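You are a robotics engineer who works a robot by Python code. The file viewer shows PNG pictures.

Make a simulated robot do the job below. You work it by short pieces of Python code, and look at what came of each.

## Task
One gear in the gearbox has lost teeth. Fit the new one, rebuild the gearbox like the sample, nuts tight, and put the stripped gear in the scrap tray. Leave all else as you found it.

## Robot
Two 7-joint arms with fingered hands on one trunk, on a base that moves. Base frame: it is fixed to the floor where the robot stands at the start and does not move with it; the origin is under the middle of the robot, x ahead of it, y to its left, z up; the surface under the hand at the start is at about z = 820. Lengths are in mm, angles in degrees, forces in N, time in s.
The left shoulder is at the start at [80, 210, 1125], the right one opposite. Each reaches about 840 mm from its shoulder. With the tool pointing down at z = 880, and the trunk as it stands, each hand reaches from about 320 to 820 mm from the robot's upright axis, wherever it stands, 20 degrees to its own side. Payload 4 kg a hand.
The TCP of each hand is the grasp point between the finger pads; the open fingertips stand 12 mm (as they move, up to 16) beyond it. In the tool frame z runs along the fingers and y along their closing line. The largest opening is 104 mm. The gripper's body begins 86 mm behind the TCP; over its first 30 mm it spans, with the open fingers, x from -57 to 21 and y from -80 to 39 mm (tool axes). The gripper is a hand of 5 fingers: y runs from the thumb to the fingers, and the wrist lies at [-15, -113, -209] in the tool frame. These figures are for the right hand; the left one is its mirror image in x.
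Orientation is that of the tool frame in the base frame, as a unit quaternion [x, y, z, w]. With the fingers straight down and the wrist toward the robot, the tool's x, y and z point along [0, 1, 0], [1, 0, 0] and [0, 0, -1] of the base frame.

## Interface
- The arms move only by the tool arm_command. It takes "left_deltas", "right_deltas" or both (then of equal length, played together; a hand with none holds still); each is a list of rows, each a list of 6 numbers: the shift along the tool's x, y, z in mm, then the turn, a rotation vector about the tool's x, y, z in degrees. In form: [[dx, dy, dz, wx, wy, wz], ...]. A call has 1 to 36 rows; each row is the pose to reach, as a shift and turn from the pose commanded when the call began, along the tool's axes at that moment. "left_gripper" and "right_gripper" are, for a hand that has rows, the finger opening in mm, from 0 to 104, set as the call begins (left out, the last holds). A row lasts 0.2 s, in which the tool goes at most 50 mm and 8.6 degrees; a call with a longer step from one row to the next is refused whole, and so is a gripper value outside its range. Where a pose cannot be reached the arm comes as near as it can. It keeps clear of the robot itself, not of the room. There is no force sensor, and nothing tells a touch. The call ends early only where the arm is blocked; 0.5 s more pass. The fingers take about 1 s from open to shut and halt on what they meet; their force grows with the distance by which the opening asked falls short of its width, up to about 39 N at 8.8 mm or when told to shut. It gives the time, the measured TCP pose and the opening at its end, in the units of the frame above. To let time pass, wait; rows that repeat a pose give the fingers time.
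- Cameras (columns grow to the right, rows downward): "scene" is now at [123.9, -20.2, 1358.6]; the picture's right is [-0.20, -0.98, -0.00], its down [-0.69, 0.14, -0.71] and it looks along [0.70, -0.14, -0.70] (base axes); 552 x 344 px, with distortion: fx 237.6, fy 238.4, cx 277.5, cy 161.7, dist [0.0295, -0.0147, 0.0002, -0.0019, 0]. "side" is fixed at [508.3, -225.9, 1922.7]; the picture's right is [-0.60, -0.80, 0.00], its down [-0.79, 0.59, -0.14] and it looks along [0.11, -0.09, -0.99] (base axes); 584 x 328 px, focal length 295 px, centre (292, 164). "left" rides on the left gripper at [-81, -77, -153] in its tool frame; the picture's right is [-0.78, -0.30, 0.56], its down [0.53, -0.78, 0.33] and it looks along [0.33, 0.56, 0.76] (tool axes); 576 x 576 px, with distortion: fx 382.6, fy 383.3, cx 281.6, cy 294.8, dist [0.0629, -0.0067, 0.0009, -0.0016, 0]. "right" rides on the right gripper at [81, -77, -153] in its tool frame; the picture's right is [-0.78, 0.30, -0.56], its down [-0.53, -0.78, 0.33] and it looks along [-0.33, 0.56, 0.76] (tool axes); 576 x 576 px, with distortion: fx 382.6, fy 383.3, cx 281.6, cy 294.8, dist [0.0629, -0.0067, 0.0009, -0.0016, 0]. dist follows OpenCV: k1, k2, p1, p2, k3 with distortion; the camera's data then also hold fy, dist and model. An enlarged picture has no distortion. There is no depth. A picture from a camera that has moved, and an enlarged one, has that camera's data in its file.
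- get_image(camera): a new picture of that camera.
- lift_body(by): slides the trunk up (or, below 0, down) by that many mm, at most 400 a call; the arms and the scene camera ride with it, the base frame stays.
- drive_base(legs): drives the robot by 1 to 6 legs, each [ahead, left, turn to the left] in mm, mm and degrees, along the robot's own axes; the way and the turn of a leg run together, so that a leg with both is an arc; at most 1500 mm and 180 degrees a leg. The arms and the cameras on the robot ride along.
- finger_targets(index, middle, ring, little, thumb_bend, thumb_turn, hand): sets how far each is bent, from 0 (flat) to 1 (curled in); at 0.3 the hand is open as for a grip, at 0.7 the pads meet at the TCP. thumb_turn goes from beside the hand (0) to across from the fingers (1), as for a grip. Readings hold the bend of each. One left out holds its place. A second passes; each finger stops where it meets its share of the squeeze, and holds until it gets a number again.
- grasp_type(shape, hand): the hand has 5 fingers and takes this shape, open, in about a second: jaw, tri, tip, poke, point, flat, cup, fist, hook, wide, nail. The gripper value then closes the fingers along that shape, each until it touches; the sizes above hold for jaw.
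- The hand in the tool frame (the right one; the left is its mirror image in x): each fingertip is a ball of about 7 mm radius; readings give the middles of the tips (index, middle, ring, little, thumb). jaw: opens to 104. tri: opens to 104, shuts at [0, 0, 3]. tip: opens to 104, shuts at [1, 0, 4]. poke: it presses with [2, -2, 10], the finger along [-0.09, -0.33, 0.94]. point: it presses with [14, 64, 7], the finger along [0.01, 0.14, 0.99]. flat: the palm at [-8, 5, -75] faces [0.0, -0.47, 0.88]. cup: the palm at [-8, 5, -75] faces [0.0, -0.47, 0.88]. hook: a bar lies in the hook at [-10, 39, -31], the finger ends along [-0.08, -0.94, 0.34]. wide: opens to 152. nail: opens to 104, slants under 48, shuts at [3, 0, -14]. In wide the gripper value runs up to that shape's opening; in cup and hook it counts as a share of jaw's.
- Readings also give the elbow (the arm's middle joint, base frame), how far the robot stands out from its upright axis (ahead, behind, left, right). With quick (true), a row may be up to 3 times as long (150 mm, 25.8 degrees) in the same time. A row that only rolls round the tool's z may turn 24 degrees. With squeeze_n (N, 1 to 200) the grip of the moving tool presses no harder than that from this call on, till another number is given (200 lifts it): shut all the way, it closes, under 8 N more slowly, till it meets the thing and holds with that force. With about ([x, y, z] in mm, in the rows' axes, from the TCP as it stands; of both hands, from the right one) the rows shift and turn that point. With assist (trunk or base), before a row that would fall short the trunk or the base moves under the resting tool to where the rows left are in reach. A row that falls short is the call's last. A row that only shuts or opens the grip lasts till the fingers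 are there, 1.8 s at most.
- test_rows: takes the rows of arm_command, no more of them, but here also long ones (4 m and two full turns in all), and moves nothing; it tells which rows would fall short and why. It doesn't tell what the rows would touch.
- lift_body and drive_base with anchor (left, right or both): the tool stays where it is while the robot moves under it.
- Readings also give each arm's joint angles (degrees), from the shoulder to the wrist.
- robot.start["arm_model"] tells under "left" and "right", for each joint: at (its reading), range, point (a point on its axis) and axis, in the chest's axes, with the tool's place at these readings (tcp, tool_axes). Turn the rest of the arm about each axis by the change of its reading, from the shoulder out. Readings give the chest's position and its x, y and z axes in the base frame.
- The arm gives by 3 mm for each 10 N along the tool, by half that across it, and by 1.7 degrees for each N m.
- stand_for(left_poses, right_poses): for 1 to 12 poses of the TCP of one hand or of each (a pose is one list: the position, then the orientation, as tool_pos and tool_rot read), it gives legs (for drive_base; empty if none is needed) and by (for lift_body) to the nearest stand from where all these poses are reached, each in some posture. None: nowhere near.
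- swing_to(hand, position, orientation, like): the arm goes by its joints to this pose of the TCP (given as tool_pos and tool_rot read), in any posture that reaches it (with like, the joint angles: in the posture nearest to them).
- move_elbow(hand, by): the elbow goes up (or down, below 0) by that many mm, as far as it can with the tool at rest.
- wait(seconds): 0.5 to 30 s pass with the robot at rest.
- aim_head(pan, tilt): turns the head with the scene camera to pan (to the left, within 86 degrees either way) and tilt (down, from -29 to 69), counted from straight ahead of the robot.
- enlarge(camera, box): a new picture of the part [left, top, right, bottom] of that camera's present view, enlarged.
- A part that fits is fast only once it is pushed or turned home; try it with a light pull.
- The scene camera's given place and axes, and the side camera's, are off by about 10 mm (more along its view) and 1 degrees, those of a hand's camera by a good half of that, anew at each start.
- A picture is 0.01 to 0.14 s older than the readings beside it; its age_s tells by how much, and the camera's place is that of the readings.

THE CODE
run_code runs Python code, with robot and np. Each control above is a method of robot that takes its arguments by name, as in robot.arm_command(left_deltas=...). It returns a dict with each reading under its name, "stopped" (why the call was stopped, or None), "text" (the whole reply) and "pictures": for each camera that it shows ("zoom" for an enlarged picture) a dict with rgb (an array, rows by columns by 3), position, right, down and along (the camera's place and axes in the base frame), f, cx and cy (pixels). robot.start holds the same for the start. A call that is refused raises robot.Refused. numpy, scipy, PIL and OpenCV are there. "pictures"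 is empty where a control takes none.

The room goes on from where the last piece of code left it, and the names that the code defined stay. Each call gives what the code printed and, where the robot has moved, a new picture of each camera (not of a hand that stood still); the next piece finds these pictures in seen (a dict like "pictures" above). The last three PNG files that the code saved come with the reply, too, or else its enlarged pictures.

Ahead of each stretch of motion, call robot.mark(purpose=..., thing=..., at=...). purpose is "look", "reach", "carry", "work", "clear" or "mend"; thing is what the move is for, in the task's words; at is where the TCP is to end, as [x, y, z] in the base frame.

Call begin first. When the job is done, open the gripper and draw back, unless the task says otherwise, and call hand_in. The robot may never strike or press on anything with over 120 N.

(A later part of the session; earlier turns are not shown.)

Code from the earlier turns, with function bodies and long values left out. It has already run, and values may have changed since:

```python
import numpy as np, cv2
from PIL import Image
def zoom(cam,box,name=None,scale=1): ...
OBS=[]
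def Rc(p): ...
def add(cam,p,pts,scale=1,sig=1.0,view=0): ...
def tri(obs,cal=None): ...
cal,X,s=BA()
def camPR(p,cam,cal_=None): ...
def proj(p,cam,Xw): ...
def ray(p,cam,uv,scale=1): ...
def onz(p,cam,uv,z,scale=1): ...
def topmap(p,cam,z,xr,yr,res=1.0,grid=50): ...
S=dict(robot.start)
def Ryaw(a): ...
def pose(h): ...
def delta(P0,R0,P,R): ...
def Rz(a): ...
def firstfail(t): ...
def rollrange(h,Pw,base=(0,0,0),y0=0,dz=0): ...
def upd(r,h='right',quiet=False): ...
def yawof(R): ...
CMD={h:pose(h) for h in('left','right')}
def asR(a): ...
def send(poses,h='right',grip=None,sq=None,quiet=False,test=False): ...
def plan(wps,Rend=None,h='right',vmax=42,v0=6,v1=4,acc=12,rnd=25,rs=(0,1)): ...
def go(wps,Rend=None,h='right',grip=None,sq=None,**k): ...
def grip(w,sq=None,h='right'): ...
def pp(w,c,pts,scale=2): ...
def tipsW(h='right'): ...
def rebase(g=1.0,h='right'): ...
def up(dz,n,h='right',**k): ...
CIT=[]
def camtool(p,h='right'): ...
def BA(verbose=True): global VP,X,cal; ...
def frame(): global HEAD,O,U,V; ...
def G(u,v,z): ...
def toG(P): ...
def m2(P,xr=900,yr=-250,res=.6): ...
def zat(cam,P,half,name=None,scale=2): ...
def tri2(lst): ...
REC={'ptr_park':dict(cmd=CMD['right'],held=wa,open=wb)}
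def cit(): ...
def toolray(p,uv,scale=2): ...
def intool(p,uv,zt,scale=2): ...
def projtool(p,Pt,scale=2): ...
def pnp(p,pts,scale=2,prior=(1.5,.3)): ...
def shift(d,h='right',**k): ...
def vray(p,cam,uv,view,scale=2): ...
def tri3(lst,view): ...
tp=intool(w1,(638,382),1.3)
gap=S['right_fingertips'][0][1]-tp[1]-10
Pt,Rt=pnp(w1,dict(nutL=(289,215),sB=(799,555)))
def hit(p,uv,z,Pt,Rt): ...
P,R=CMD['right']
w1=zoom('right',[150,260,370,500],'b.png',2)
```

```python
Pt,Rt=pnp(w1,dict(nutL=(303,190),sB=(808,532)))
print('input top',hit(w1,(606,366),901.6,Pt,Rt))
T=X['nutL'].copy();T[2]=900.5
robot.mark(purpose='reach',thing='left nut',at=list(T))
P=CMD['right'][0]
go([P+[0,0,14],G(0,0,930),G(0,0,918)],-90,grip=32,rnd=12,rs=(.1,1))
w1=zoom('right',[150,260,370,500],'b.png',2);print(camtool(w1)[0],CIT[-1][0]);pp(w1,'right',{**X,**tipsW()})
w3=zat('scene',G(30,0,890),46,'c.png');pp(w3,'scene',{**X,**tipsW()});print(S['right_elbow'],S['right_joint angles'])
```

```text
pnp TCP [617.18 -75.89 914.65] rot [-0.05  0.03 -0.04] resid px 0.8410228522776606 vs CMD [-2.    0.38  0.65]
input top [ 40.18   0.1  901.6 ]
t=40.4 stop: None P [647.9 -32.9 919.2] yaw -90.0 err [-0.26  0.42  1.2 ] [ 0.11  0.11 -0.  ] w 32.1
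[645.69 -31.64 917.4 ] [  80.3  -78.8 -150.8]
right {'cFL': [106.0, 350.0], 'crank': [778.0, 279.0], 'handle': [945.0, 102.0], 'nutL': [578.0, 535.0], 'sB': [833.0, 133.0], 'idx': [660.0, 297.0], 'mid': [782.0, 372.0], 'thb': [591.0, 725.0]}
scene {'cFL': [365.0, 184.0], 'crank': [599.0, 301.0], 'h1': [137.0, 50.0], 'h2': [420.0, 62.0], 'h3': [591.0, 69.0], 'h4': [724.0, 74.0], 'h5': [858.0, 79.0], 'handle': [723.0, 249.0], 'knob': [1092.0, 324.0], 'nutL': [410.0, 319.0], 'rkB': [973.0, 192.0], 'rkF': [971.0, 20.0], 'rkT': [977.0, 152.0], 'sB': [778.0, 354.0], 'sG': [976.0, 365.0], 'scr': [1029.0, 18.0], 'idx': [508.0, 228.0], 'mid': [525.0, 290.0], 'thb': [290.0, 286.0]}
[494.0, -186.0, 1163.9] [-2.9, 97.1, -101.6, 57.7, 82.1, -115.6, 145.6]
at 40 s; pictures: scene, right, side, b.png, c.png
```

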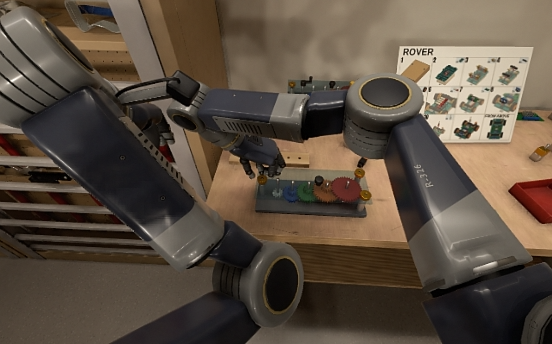

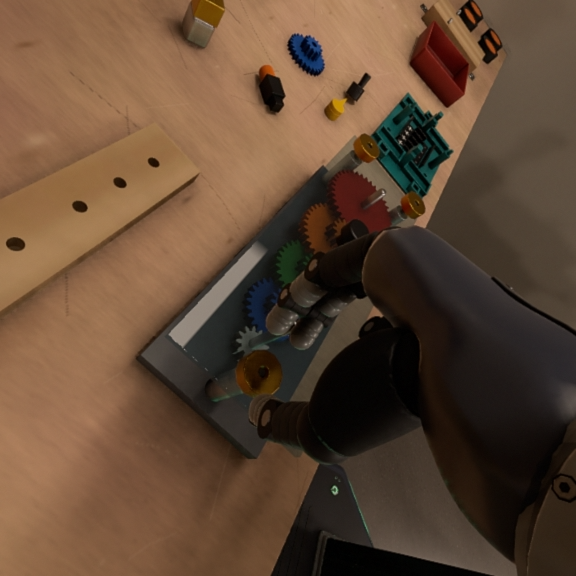

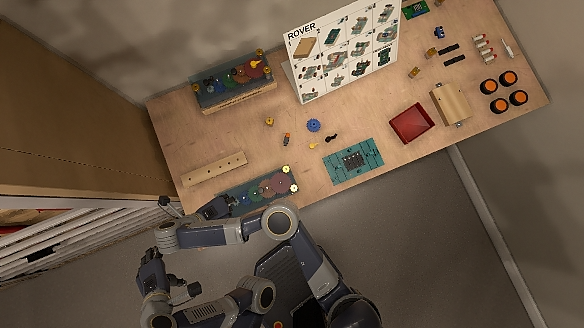

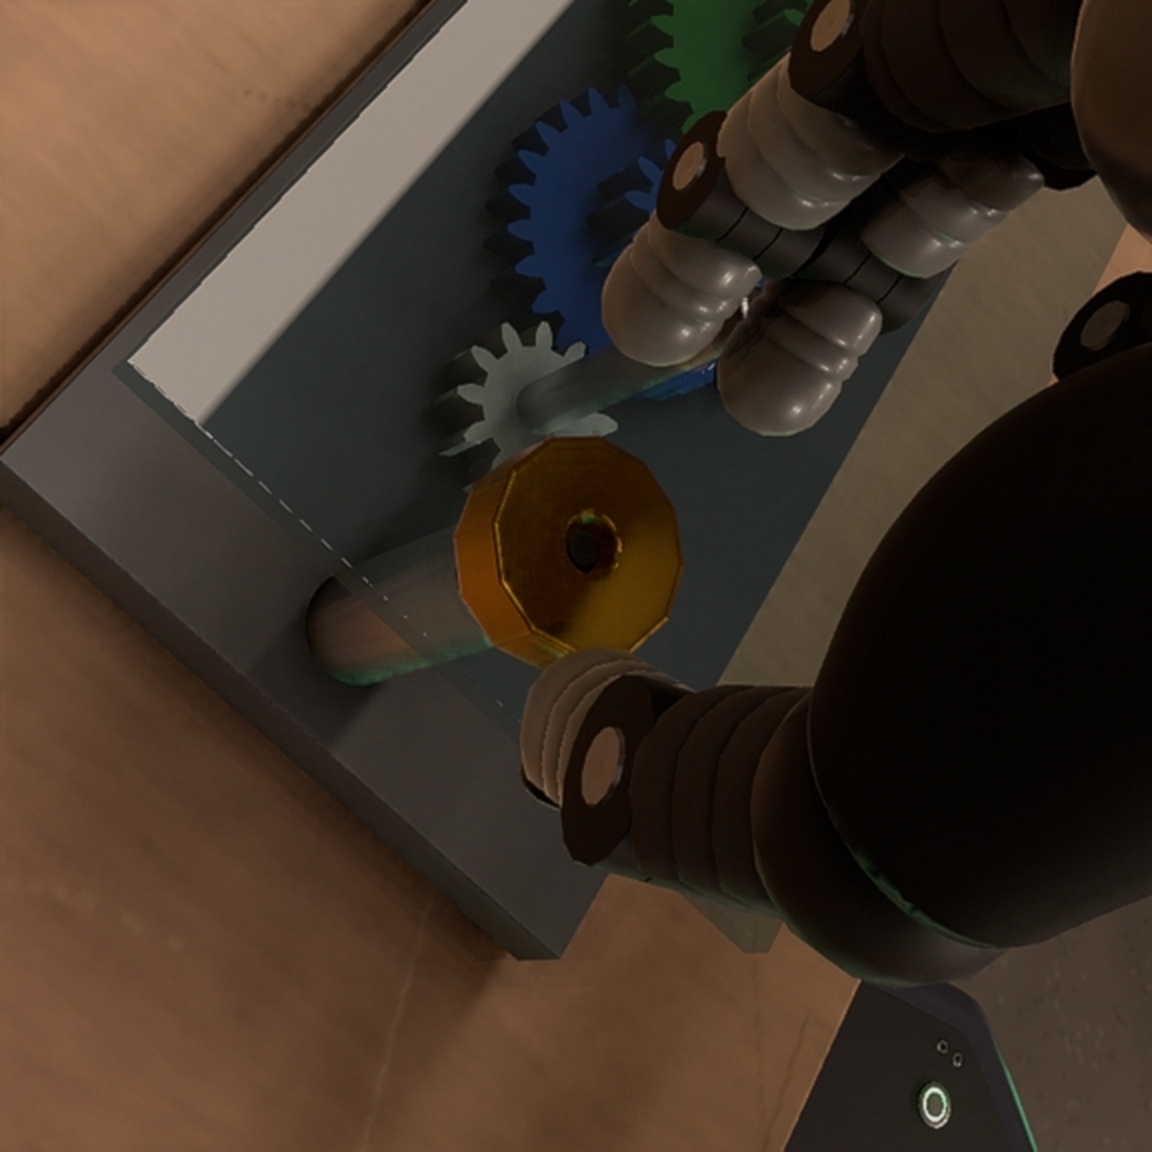

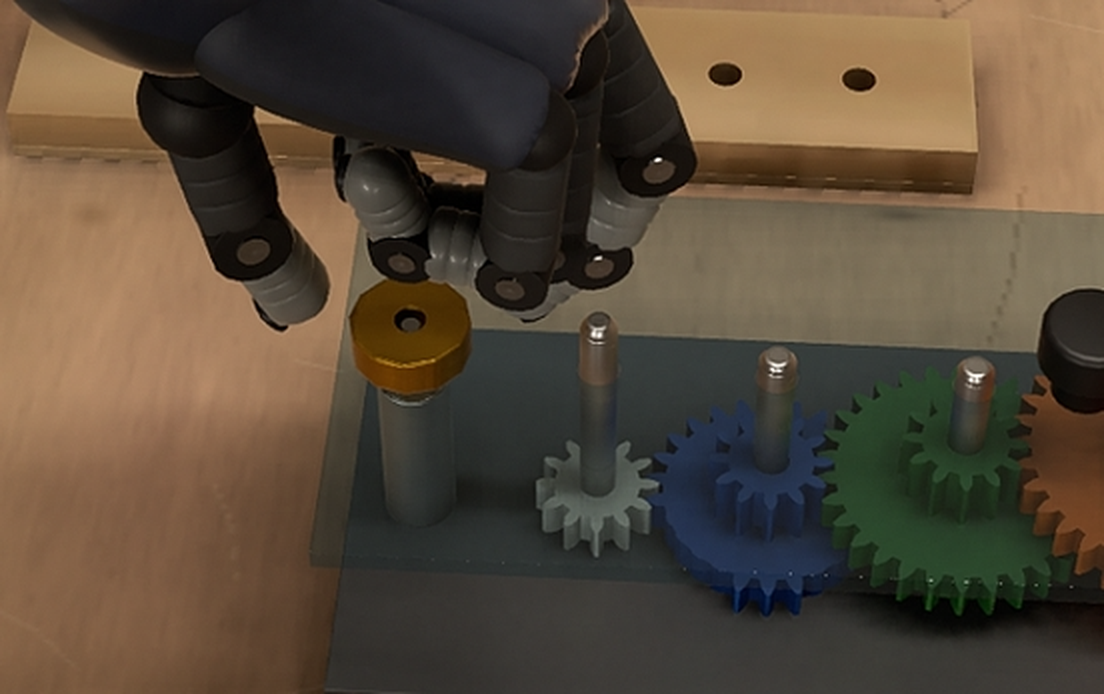

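```python
w2=zoom('right',[0,110,220,290],'a.png',2);pp(w2,'right',X)
w4=zoom('right',[260,60,450,250],'b.png',2);pp(w4,'right',X)
```

```text
right {'h2': [50.0, 803.0], 'h3': [386.0, 602.0], 'h4': [599.0, 474.0], 'h5': [783.0, 364.0], 'rkB': [1008.0, 466.0], 'rkF': [812.0, 157.0], 'rkT': [1027.0, 409.0], 'scr': [705.0, 78.0]}
right {'bNR': [754.0, 1048.0], 'cFR': [574.0, 438.0], 'knob': [613.0, 1015.0], 'nutF': [665.0, 499.0], 'nutN': [955.0, 848.0], 'ptr': [784.0, 753.0], 'sO': [590.0, 974.0], 'sR': [753.0, 775.0]}
at 40 s; pictures: a.png, b.png
```

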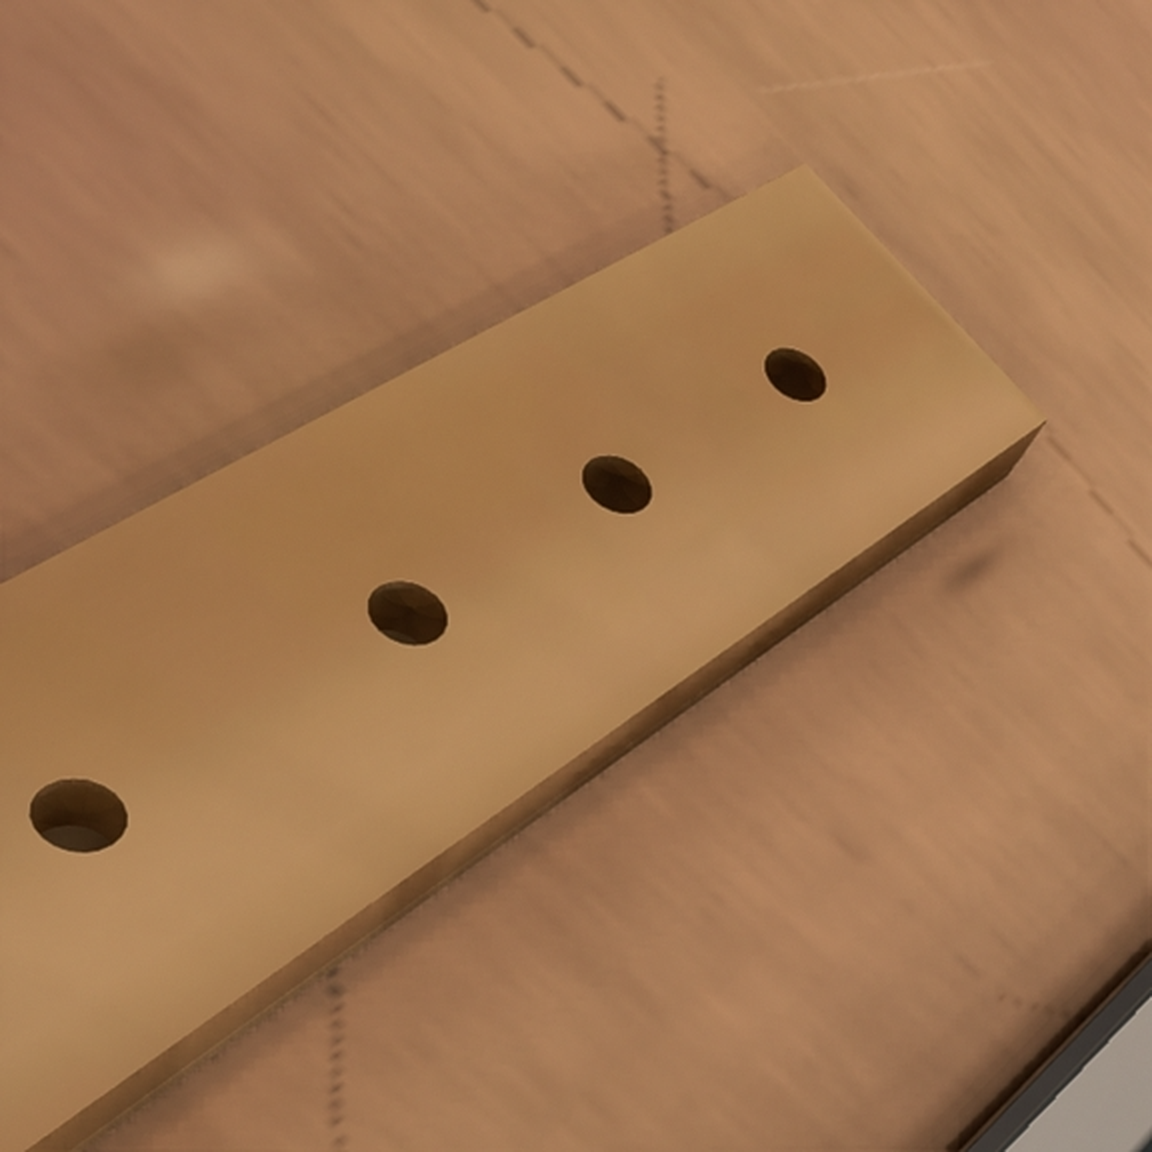

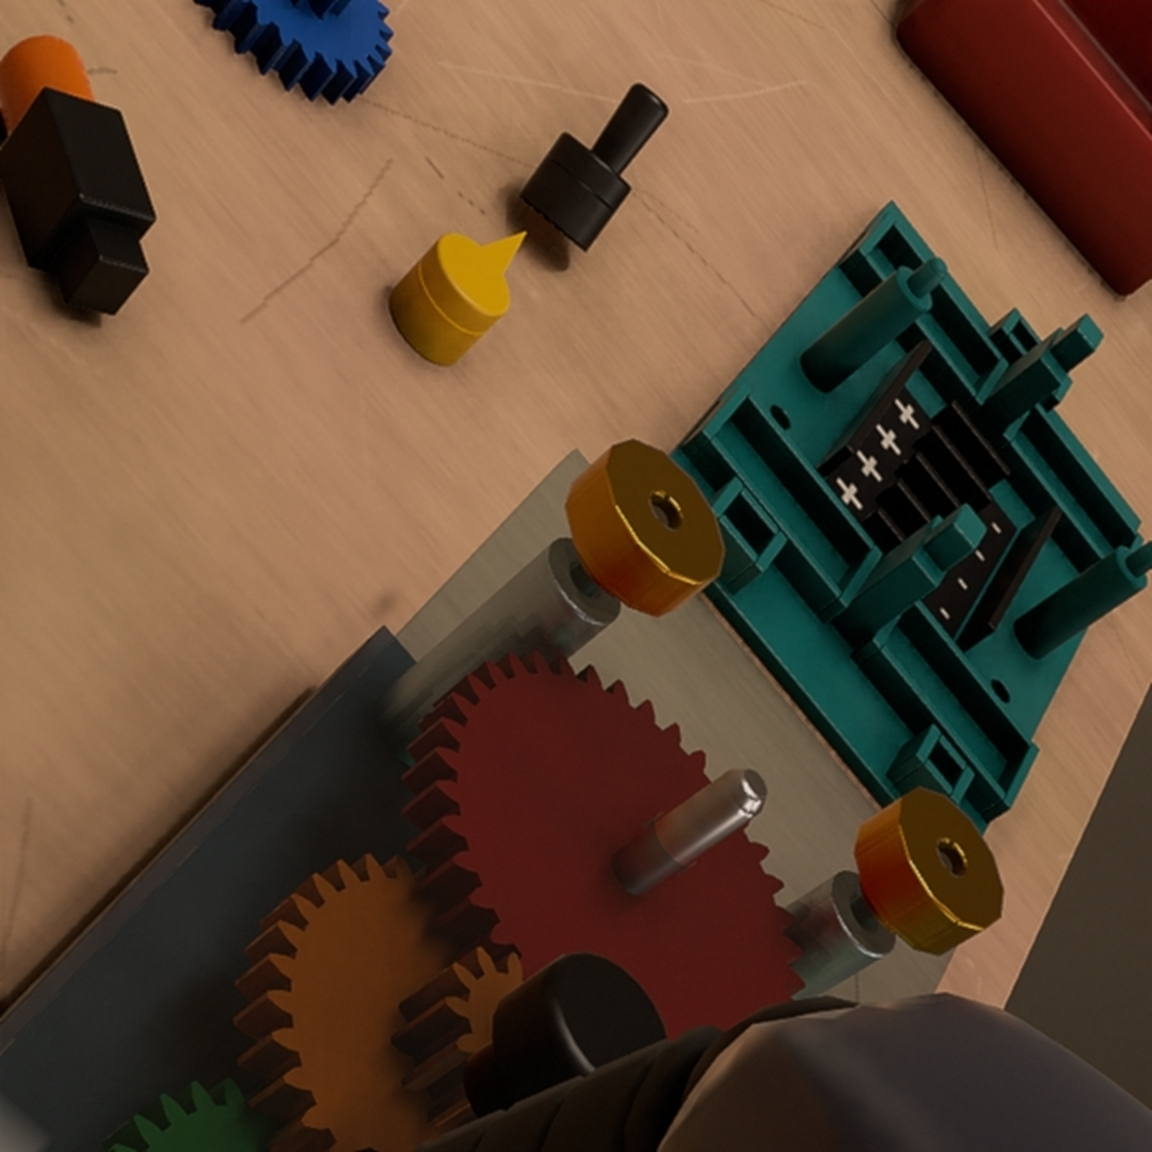

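```python
add('right',w1,dict(nutL=(592,544),cFL=(127,362)),2,view=8)
add('right',w2,dict(h2=(79,815),h3=(408,612),h4=(617,484),h5=(796,374),rkT=(1047,421),rkF=(807,164)),2,view=8)
add('right',w4,dict(nutF=(667,510),nutN=(953,857),sR=(753,787),cFR=(577,449)),2,view=8)
add('scene',w3,dict(nutL=(410,319),sB=(778,355),sG=(976,365),h4=(724,74),h5=(858,79),sI=(599,319),rkT=(978,152),rkF=(971,19),rkB=(973,193)),2,view=8)
OBS[:]=[o for o in OBS if o['name']!='scr']
BA();frame();print(VP[('right',8)])
for k in X:
    if k[0]!='S':print(k,toG(X[k]))
Pt,Rt=pnp(w1,dict(nutL=(592,544),cFL=(127,362)))
print(Rt.T@(X['nutL']-Pt))
```

```text
scene [ 2.17 -4.06  8.43 -0.02 -0.34 -0.45] sd [1.38 1.42 1.42 0.12 0.12 0.11]
side [ 0.41 -1.23 -1.04 -0.36  0.04 -0.12] sd [3.7  4.17 2.75 0.23 0.21 0.11]
left [-1.94 -4.74  0.6   0.58  0.08 -0.2 ] sd [1.39 1.15 1.46 0.17 0.18 0.19]
right [  0.84  -2.28 -12.26   0.08   0.34   0.49] sd [0.54 0.49 1.01 0.11 0.12 0.11]
rms 0.41442376039333007 worst [('fi0', 'right', 1, array([2.6, 0.3])), ('ft0', 'right', 1, array([ 2.6, -1.6])), ('sO', 'right', 4, array([0.2, 1.8])), ('fm0', 'right', 1, array([1.4, 0.4]))]
bNR [ 530.82 -278.35  839.18] [0.84 0.65 1.31]
cFL [700.42 -29.74 888.18] [0.52 0.52 0.84]
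cFR [ 631.24 -303.93  888.03] [0.62 0.56 0.91]
crank [636.85 -71.27 909.31] [0.56 0.53 0.92]
h1 [806.44  18.29 840.43] [3.37 0.77 3.64]
h2 [789.72 -54.07 838.71] [0.64 0.62 1.08]
h3 [779.01 -97.65 838.15] [0.6  0.56 0.9 ]
h4 [ 770.52 -131.42  838.02] [0.59 0.54 0.88]
h5 [ 761.95 -165.19  838.14] [0.6  0.54 0.87]
handle [631.07 -95.82 926.26] [0.56 0.52 0.89]
knob [ 611.41 -170.18  909.08] [0.54 0.48 0.87]
mot [ 804.11 -344.91  884.94] [1.02 0.7  1.14]
nutF [ 619.86 -284.73  901.17] [0.57 0.52 0.86]
nutL [646.84 -32.59 901.02] [0.52 0.51 0.84]
nutN [ 550.17 -267.29  901.12] [0.57 0.54 0.89]
ptr [ 593.73 -241.    908.99] [0.54 0.5  0.86]
rkB [ 730.23 -188.18  823.21] [2.   0.84 2.64]
rkF [ 778.51 -200.51  837.77] [0.65 0.62 0.94]
rkT [ 730.7  -188.21  837.6 ] [0.61 0.57 0.91]
sB [ 627.51 -107.9   894.84] [0.55 0.5  0.88]
sG [ 617.14 -148.34  894.39] [0.51 0.48 0.84]
sO [ 606.3  -192.98  894.08] [0.52 0.48 0.85]
sR [ 593.48 -241.75  902.36] [0.57 0.6  0.93]
[-0.02 -0.32 -0.19  0.01  0.07  0.05]
bNR [266.76 -51.95 839.18]
cFL [-15.94  51.22 888.18]
cFR [266.83  51.68 888.03]
crank [ 39.95  -0.16 909.31]
h1 [-88.6  142.15 840.43]
h2 [-14.35 143.77 838.71]
h3 [ 30.53 144.12 838.15]
h4 [ 65.35 144.2  838.02]
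h5 [100.19 144.21 838.14]
handle [ 65.17   0.28 926.26]
knob [142.09  -0.47 909.08]
mot [264.   229.31 884.94]
nutF [251.02  35.92 901.17]
nutL [  0.     0.   901.02]
nutN [251.28 -35.92 901.12]
ptr [215.07  -0.17 908.99]
rkB [130.28 119.12 823.21]
rkF [130.34 168.96 837.77]
rkT [130.19 119.59 837.6 ]
sB [ 77.76  -0.19 894.84]
sG [119.51  -0.29 894.39]
sO [165.44   0.19 894.08]
sR [215.86  -0.23 902.36]
pnp TCP [646.12 -31.76 918.56] rot [ 0.    0.01 -0.05] resid px 1.0084050219023766 vs CMD [-2.05  1.56  0.56]
[ 0.77  0.86 17.54]
at 40 s; pictures: none, as the robot has not moved
```

```python
CMD['right']=(CMD['right'][0]+np.array([-1.9,1.1,0.4]),CMD['right'][1])
T=X['nutL']+[0,0,1.0]
robot.mark(purpose='reach',thing='left nut',at=list(T))
PL,RL=CMD['left'];PL1=np.array([520,270,1063.])
n=6;fs=[(1-np.cos(np.pi*(i+1)/n))/2 for i in range(n)]
P0,R0=CMD['right']
lr=[[float(x) for x in delta(PL,RL,PL+f*(PL1-PL),RL)] for f in fs]
rr=[[float(x) for x in delta(P0,R0,P0+np.r_[(T-P0)[:2]*min(1,3*f),(T-P0)[2]*f],R0)] for f in fs]
t=robot.test_rows(left_deltas=lr,right_deltas=rr)['text'];print(t)
if 'fall short' not in t:
    r=robot.arm_command(left_deltas=lr,right_deltas=rr);CMD['right']=(T,R0);CMD['left']=(PL1,RL);upd(r)
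    w1=zoom('right',[150,260,370,500],'b.png',2);print(camtool(w1)[0],CIT[-1][0]);pp(w1,'right',{**X,**tipsW()})
    w3=zat('scene',G(20,0,890),30,'c.png');pp(w3,'scene',{**X,**tipsW()});print(S['right_elbow'],S['right_joint angles'])
```

```text
every row is in reach
left fingertips at the last pose, as now bent (base frame): [[576.0, 264.0, 1060.0], [577.0, 281.0, 1059.0], [578.0, 298.0, 1063.0], [576.0, 313.0, 1082.0], [459.0, 270.0, 1061.0]]
right fingertips at the last pose, as now bent (base frame): [[656.0, -56.0, 897.0], [639.0, -56.0, 897.0], [623.0, -26.0, 956.0], [612.0, -25.0, 963.0], [647.0, -9.0, 898.0]]
t=42.6 stop: None P [648.1 -32.6 903. ] yaw -89.9 err [ 1.26 -0.01  0.98] [-0.34  0.11  0.11] w 31.5
[645.68 -31.72 903.62] [  79.95  -77.92 -153.53]
right {'cFL': [172.0, 319.0], 'crank': [860.0, 252.0], 'handle': [1034.0, 69.0], 'nutL': [659.0, 515.0], 'sB': [906.0, 105.0], 'idx': [646.0, 302.0], 'mid': [767.0, 377.0], 'thb': [575.0, 723.0]}
scene {'cFL': [341.0, 92.0], 'crank': [700.0, 272.0], 'handle': [890.0, 192.0], 'nutL': [410.0, 299.0], 'sB': [974.0, 354.0], 'idx': [565.0, 237.0], 'mid': [590.0, 331.0], 'thb': [237.0, 328.0]}
[488.9, -176.3, 1188.8] [-5.0, 101.1, -113.5, 57.4, 92.3, -108.4, 146.2]
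at 43 s; pictures: scene, right, left, side, b.png, c.png
```

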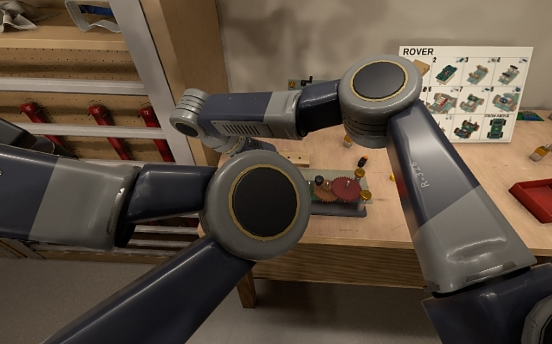

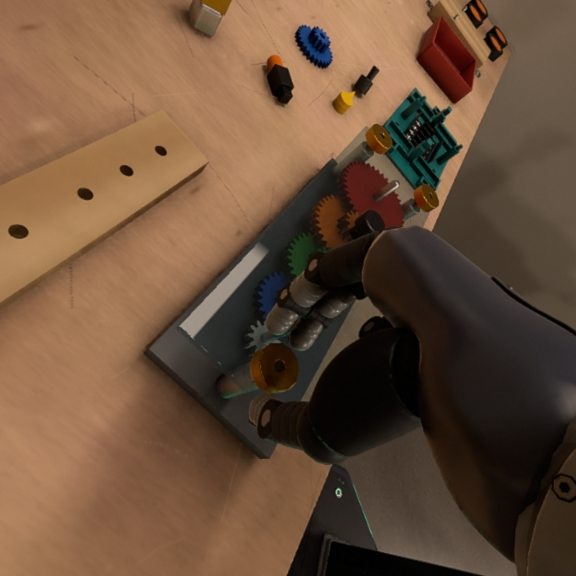

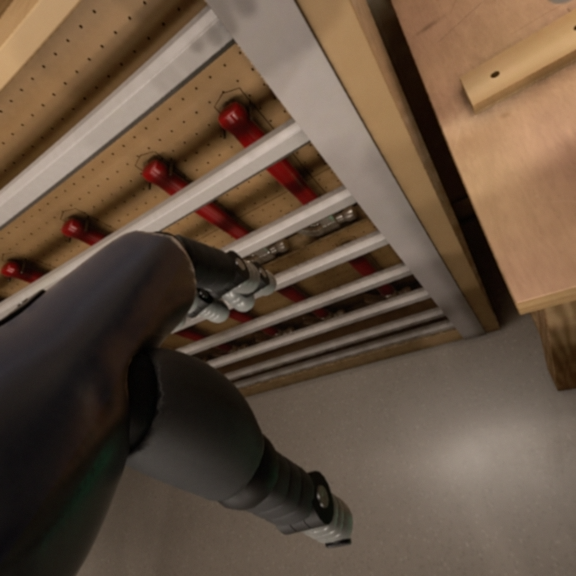

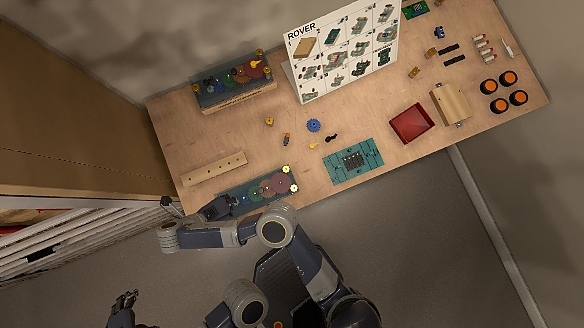

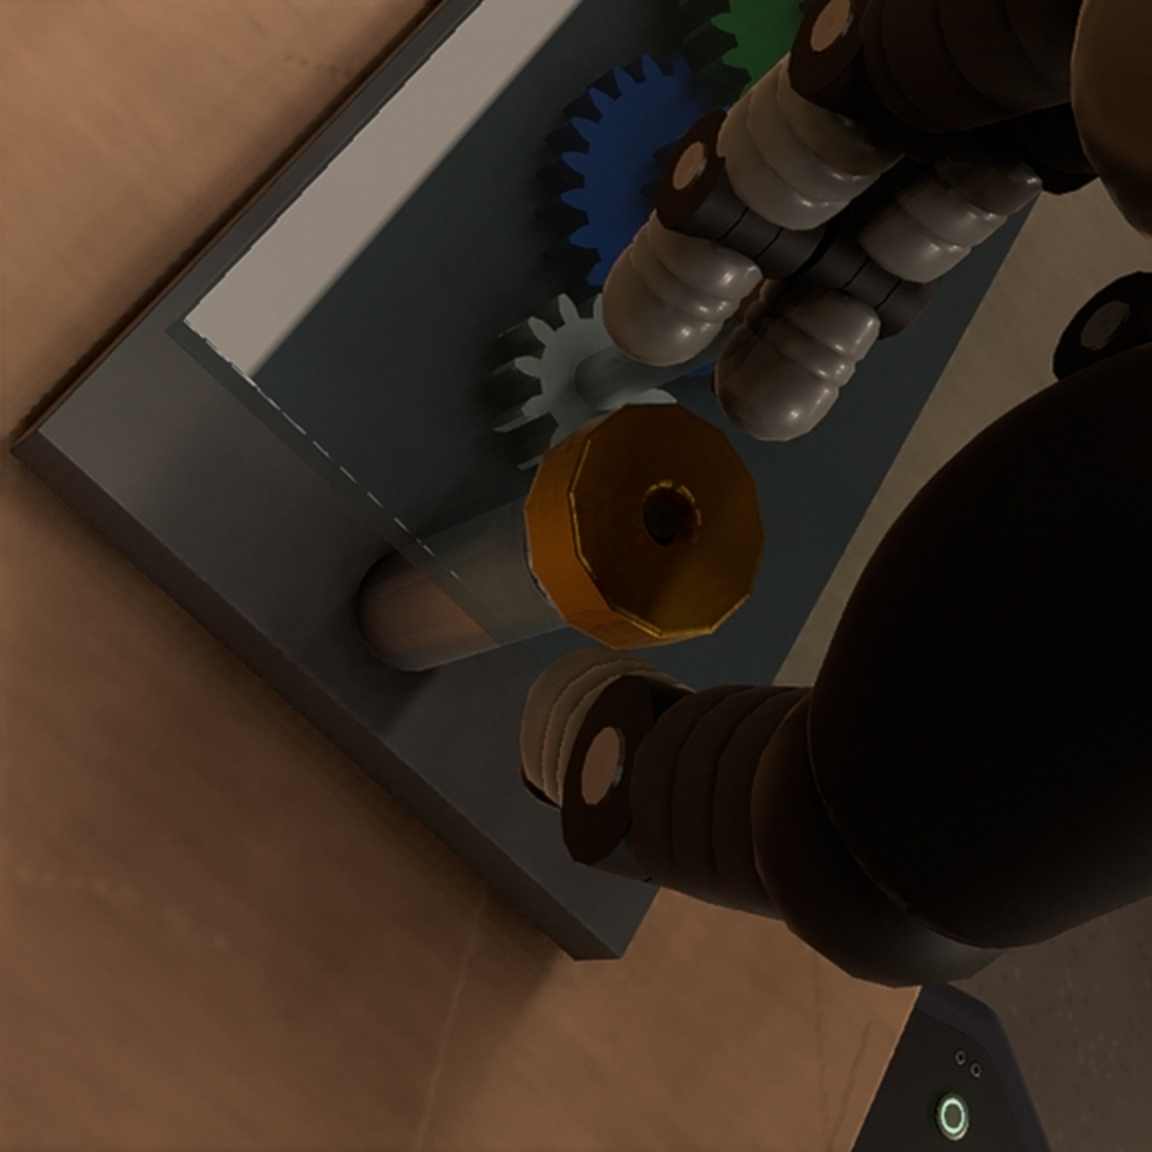

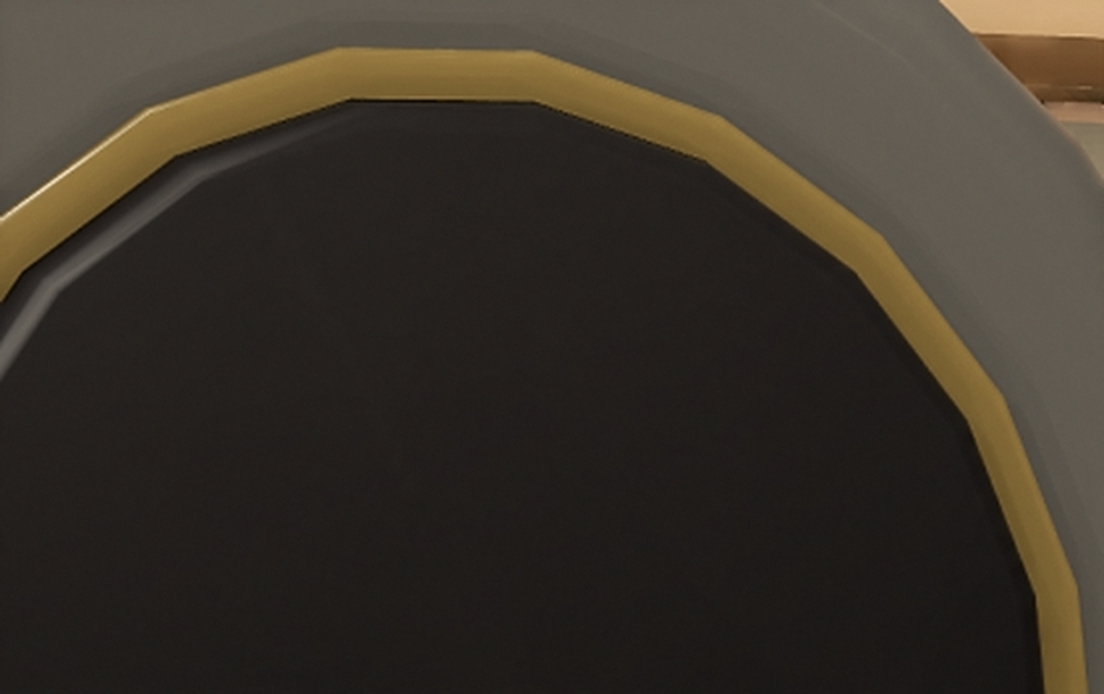

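```python
robot.mark(purpose='clear',thing='left arm, out of the way of the gearbox',at=[560,380,1000])
r=robot.swing_to(hand='left',position=[560,380,1000],orientation=[0.7071,0.7071,0,0],like=[31.5,45.3,-2.2,104.5,20.8,-114.7,-14.8])
upd(r);print(S['left_tool_pos'],S['left_joint angles'],S['left_elbow'])
CMD['left']=pose('left')
w1=zoom('right',[150,260,370,500],'b.png',2);print(camtool(w1)[0],CIT[-1][0]);pp(w1,'right',{**X,**tipsW()})
w3=zat('scene',G(20,0,890),30,'c.png');pp(w3,'scene',{**X,**tipsW()});print(S['right_elbow'],S['right_joint angles'])
```

```text
t=47.6 stop: None P [647.8 -31.7 902.7] yaw -89.8 err [0.96 0.89 0.68] [-0.34 -0.    0.23] w 31.9
[559.2, 380.4, 999.5] [81.9, 80.2, -62.4, 111.7, 74.4, -85.5, 24.2] [220.6, 532.7, 1067.3]
[647.38 -31.24 902.63] [  82.11  -77.66 -152.67]
right {'cFL': [192.0, 321.0], 'crank': [877.0, 253.0], 'handle': [1050.0, 70.0], 'nutL': [678.0, 517.0], 'sB': [920.0, 107.0], 'idx': [662.0, 312.0], 'mid': [782.0, 386.0], 'thb': [593.0, 734.0]}
scene {'cFL': [349.0, 100.0], 'crank': [709.0, 280.0], 'handle': [899.0, 201.0], 'nutL': [419.0, 307.0], 'sB': [981.0, 362.0], 'idx': [568.0, 249.0], 'mid': [593.0, 342.0], 'thb': [241.0, 340.0]}
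[492.8, -177.0, 1187.1] [-5.1, 100.8, -113.6, 57.2, 92.0, -108.2, 146.2]
at 48 s; pictures: scene, left, side, b.png, c.png
```

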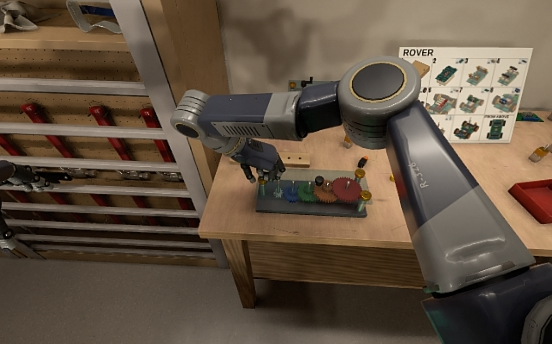

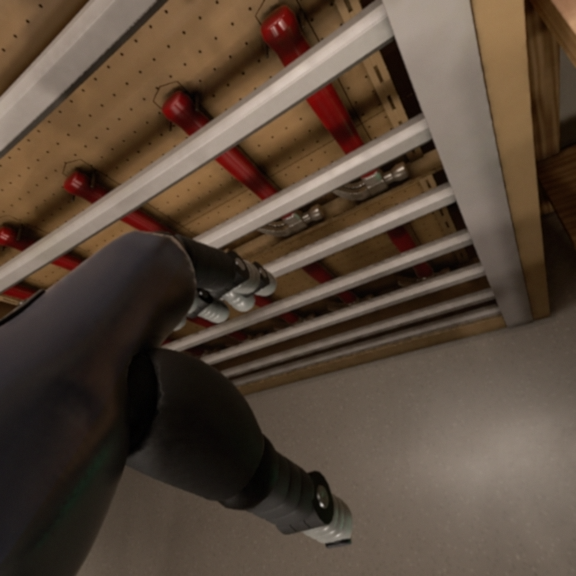

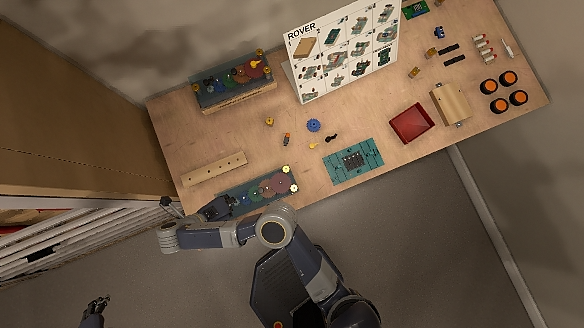

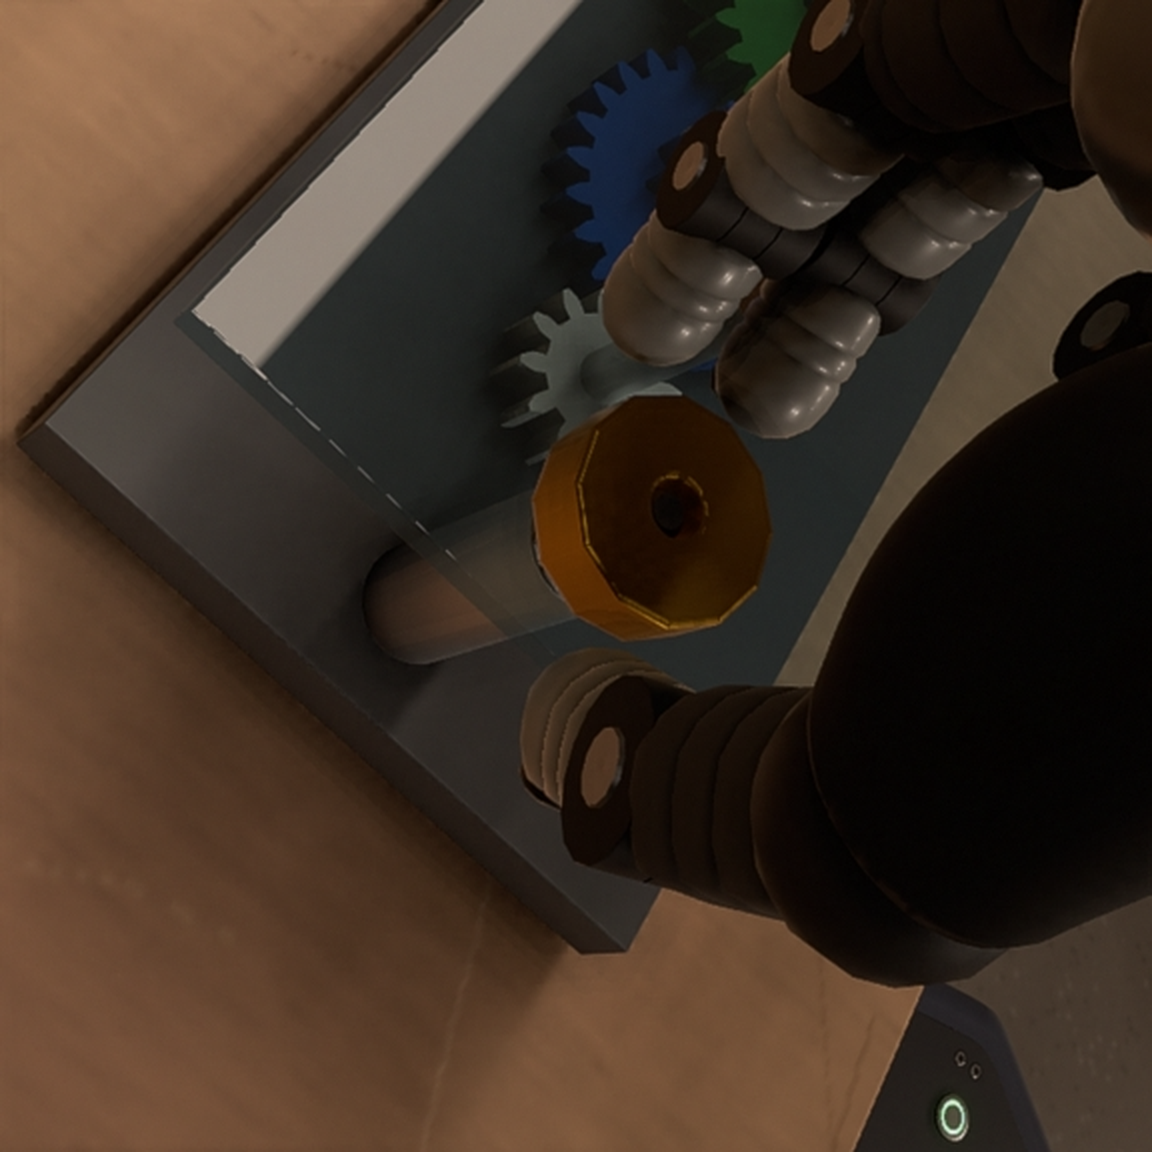

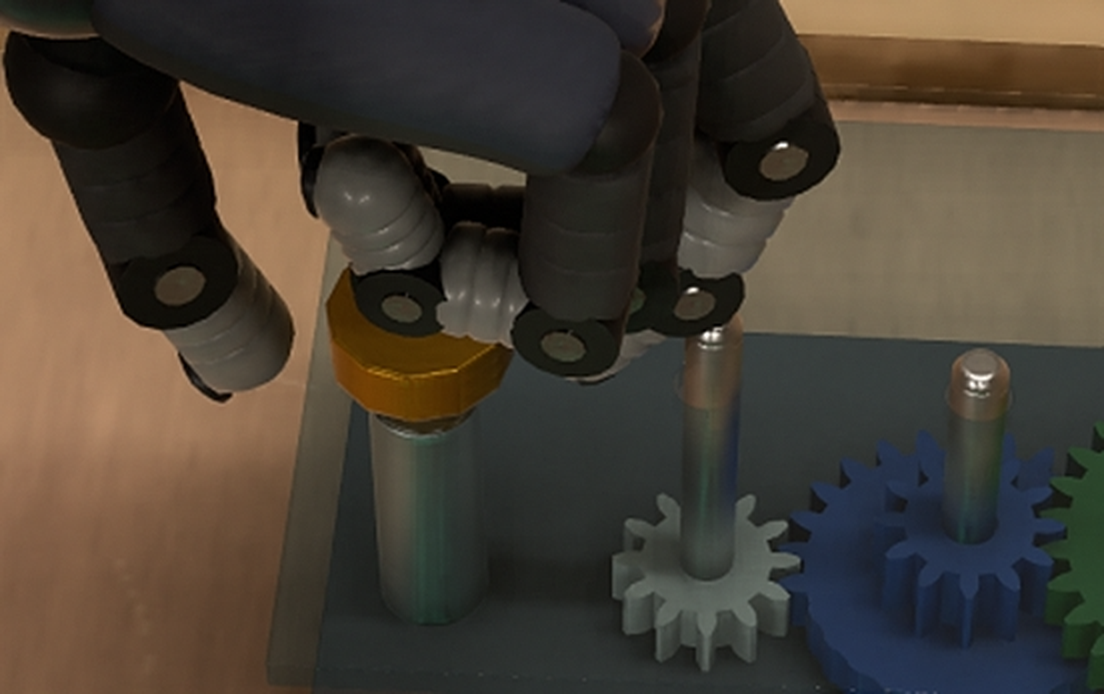

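```python
print(intool(w1,(680,506),1.6))
NB=[200,290,340,430]
def roll(dy,step=15,grip_=None,sq=None,quiet=False,lead=0):
    P,R=CMD['right'];n=int(np.ceil(abs(dy)/step))+1
    w=np.ones(n);w[0]=w[-1]=.5;a=np.cumsum(w)/w.sum()*dy
    rows=[[0,0,0,0,0,0]]*lead+[[0,0,0,0,0,float(-x)] for x in a]
    t=robot.test_rows(right_deltas=rows)['text']
    if 'fall short' in t: print('NOT SENT',t);return None
    kw=dict(right_deltas=rows)
    if grip_ is not None: kw['right_gripper']=float(grip_)
    if sq is not None: kw['squeeze_n']=sq
    r=robot.arm_command(**kw);CMD['right']=(P,Rz(dy)@R);upd(r,'right',quiet)
    if r['stopped']: print('STOPPED',r['text'][:500])
    return r
def sheet(ims,name,cols=2,size=576):
    ims=[np.array(Image.fromarray(i['rgb'] if isinstance(i,dict) else i).resize((size,int(size*(i['rgb'] if isinstance(i,dict) else i).shape[0]/(i['rgb'] if isinstance(i,dict) else i).shape[1])),Image.LANCZOS)) for i in ims]
    H=max(i.shape[0] for i in ims);rows=-(-len(ims)//cols);out=np.zeros((rows*H,cols*size,3),np.uint8)
    for k,i in enumerate(ims): out[k//cols*H:k//cols*H+i.shape[0],k%cols*size:k%cols*size+size]=i
    Image.fromarray(out).save(name)
REC['nutL0']=zoom('right',NB)
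robot.mark(purpose='work',thing='left nut',at=list(CMD['right'][0]))
grip(0,22);a=zoom('right',NB)
roll(90,12);b=zoom('right',NB);print(S['right_elbow'],S['right_fingertips'])
c=zat('scene',G(20,0,890),30)
sheet([REC['nutL0'],a,b,c],'a.png')
```

```text
[-0.4   2.55  1.6 ]
t=49.5 stop: None P [648.6 -32.5 901.4] yaw -89.7 err [ 1.76  0.09 -0.62] [-0.    0.23  0.34] w 19.2
 tips [10.0, 15.9, 2.9] [-9.4, 16.3, 3.8] [0.0, -15.9, 3.5]
t=51.7 stop: None P [646.4 -32.4 902. ] yaw -0.1 err [-0.44  0.19 -0.02] [-0.4   0.08 -0.08] w 16.5
[445.8, -317.5, 1219.7] [[8.4, 15.3, 3.3], [-9.0, 14.9, 2.6], [-24.7, -4.2, -64.8], [-36.3, -5.2, -70.3], [0.8, -15.3, 2.9]]
at 52 s; pictures: scene, right, side, a.png
```

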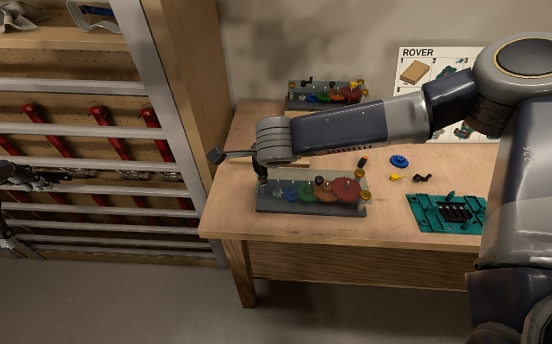

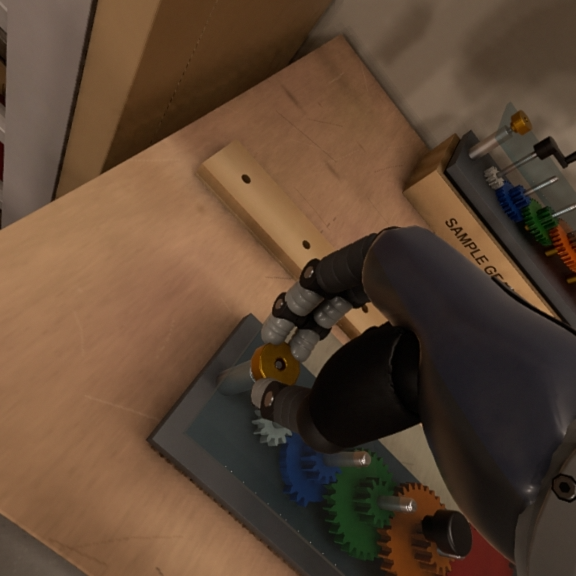

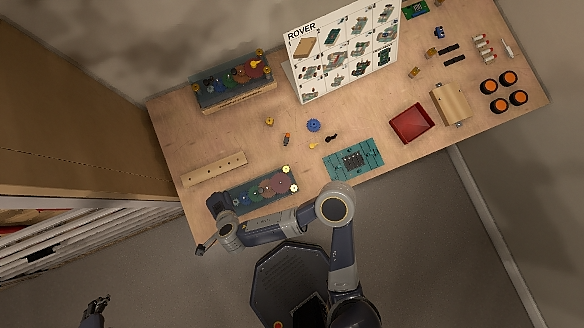

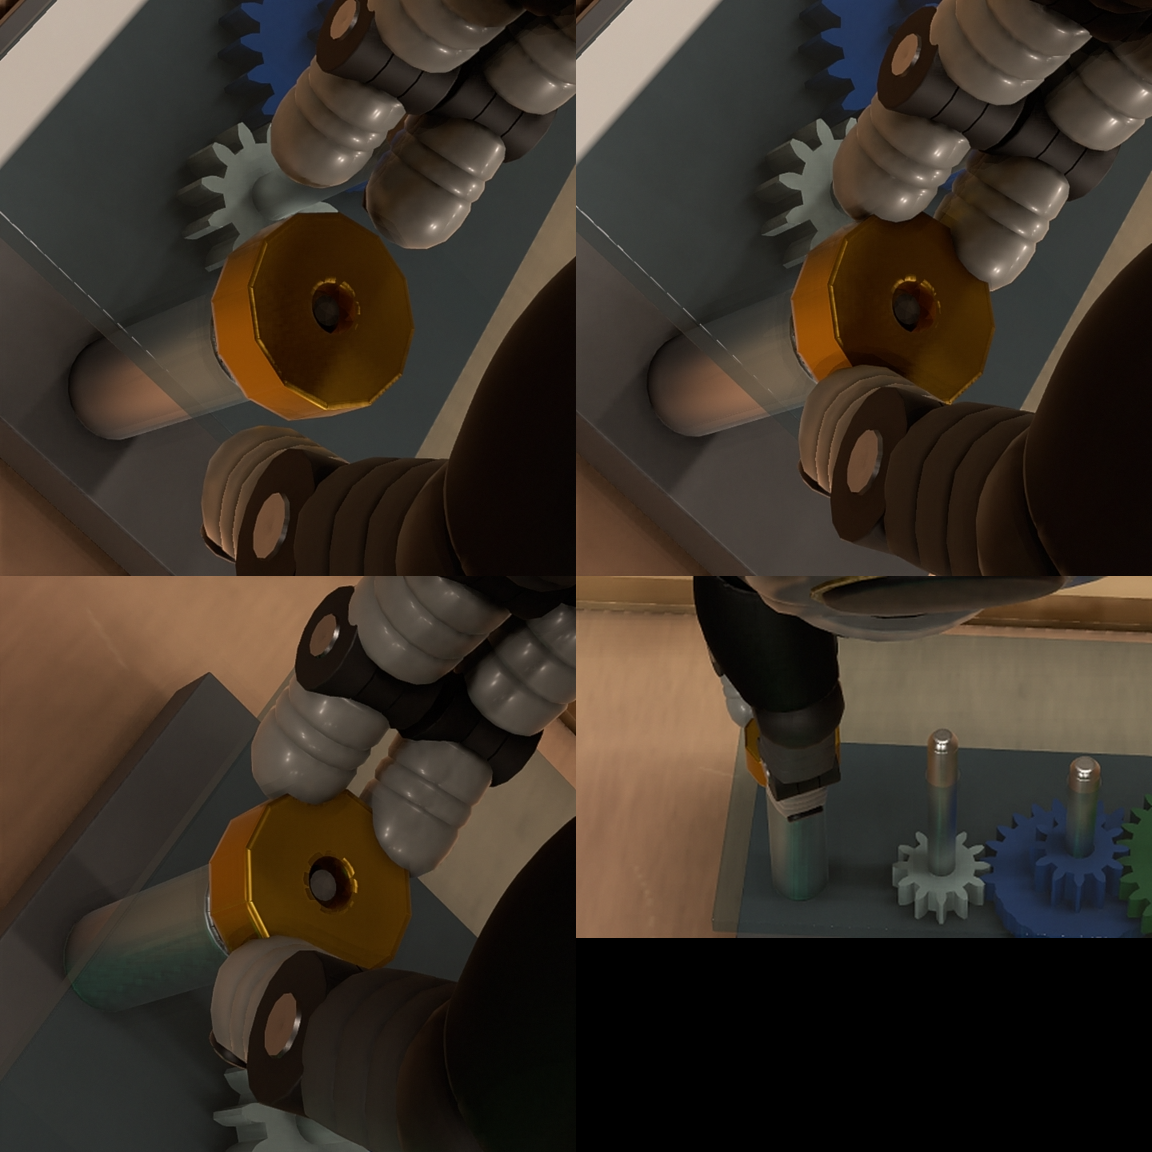

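```python
roll(105,15);d=zoom('right',NB);print(S['right_elbow'],S['right_fingertips'],S['right_joint angles'])
c=zat('scene',G(20,0,890),30)
sheet([b,d,c],'a.png')
```

```text
t=53.6 stop: None P [646.9 -34.4 902.7] yaw 105.1 err [ 0.06 -1.81  0.68] [-0.01  0.11  0.06] w 16.3
[455.8, -330.8, 1108.1] [[8.3, 15.8, 3.0], [-7.9, 15.8, 3.9], [-24.7, -4.2, -64.8], [-36.3, -5.2, -70.3], [1.2, -15.6, 3.4]] [26.0, 86.7, -87.3, 61.3, 121.1, -78.7, -73.4]
at 54 s; pictures: scene, right, side, a.png
```

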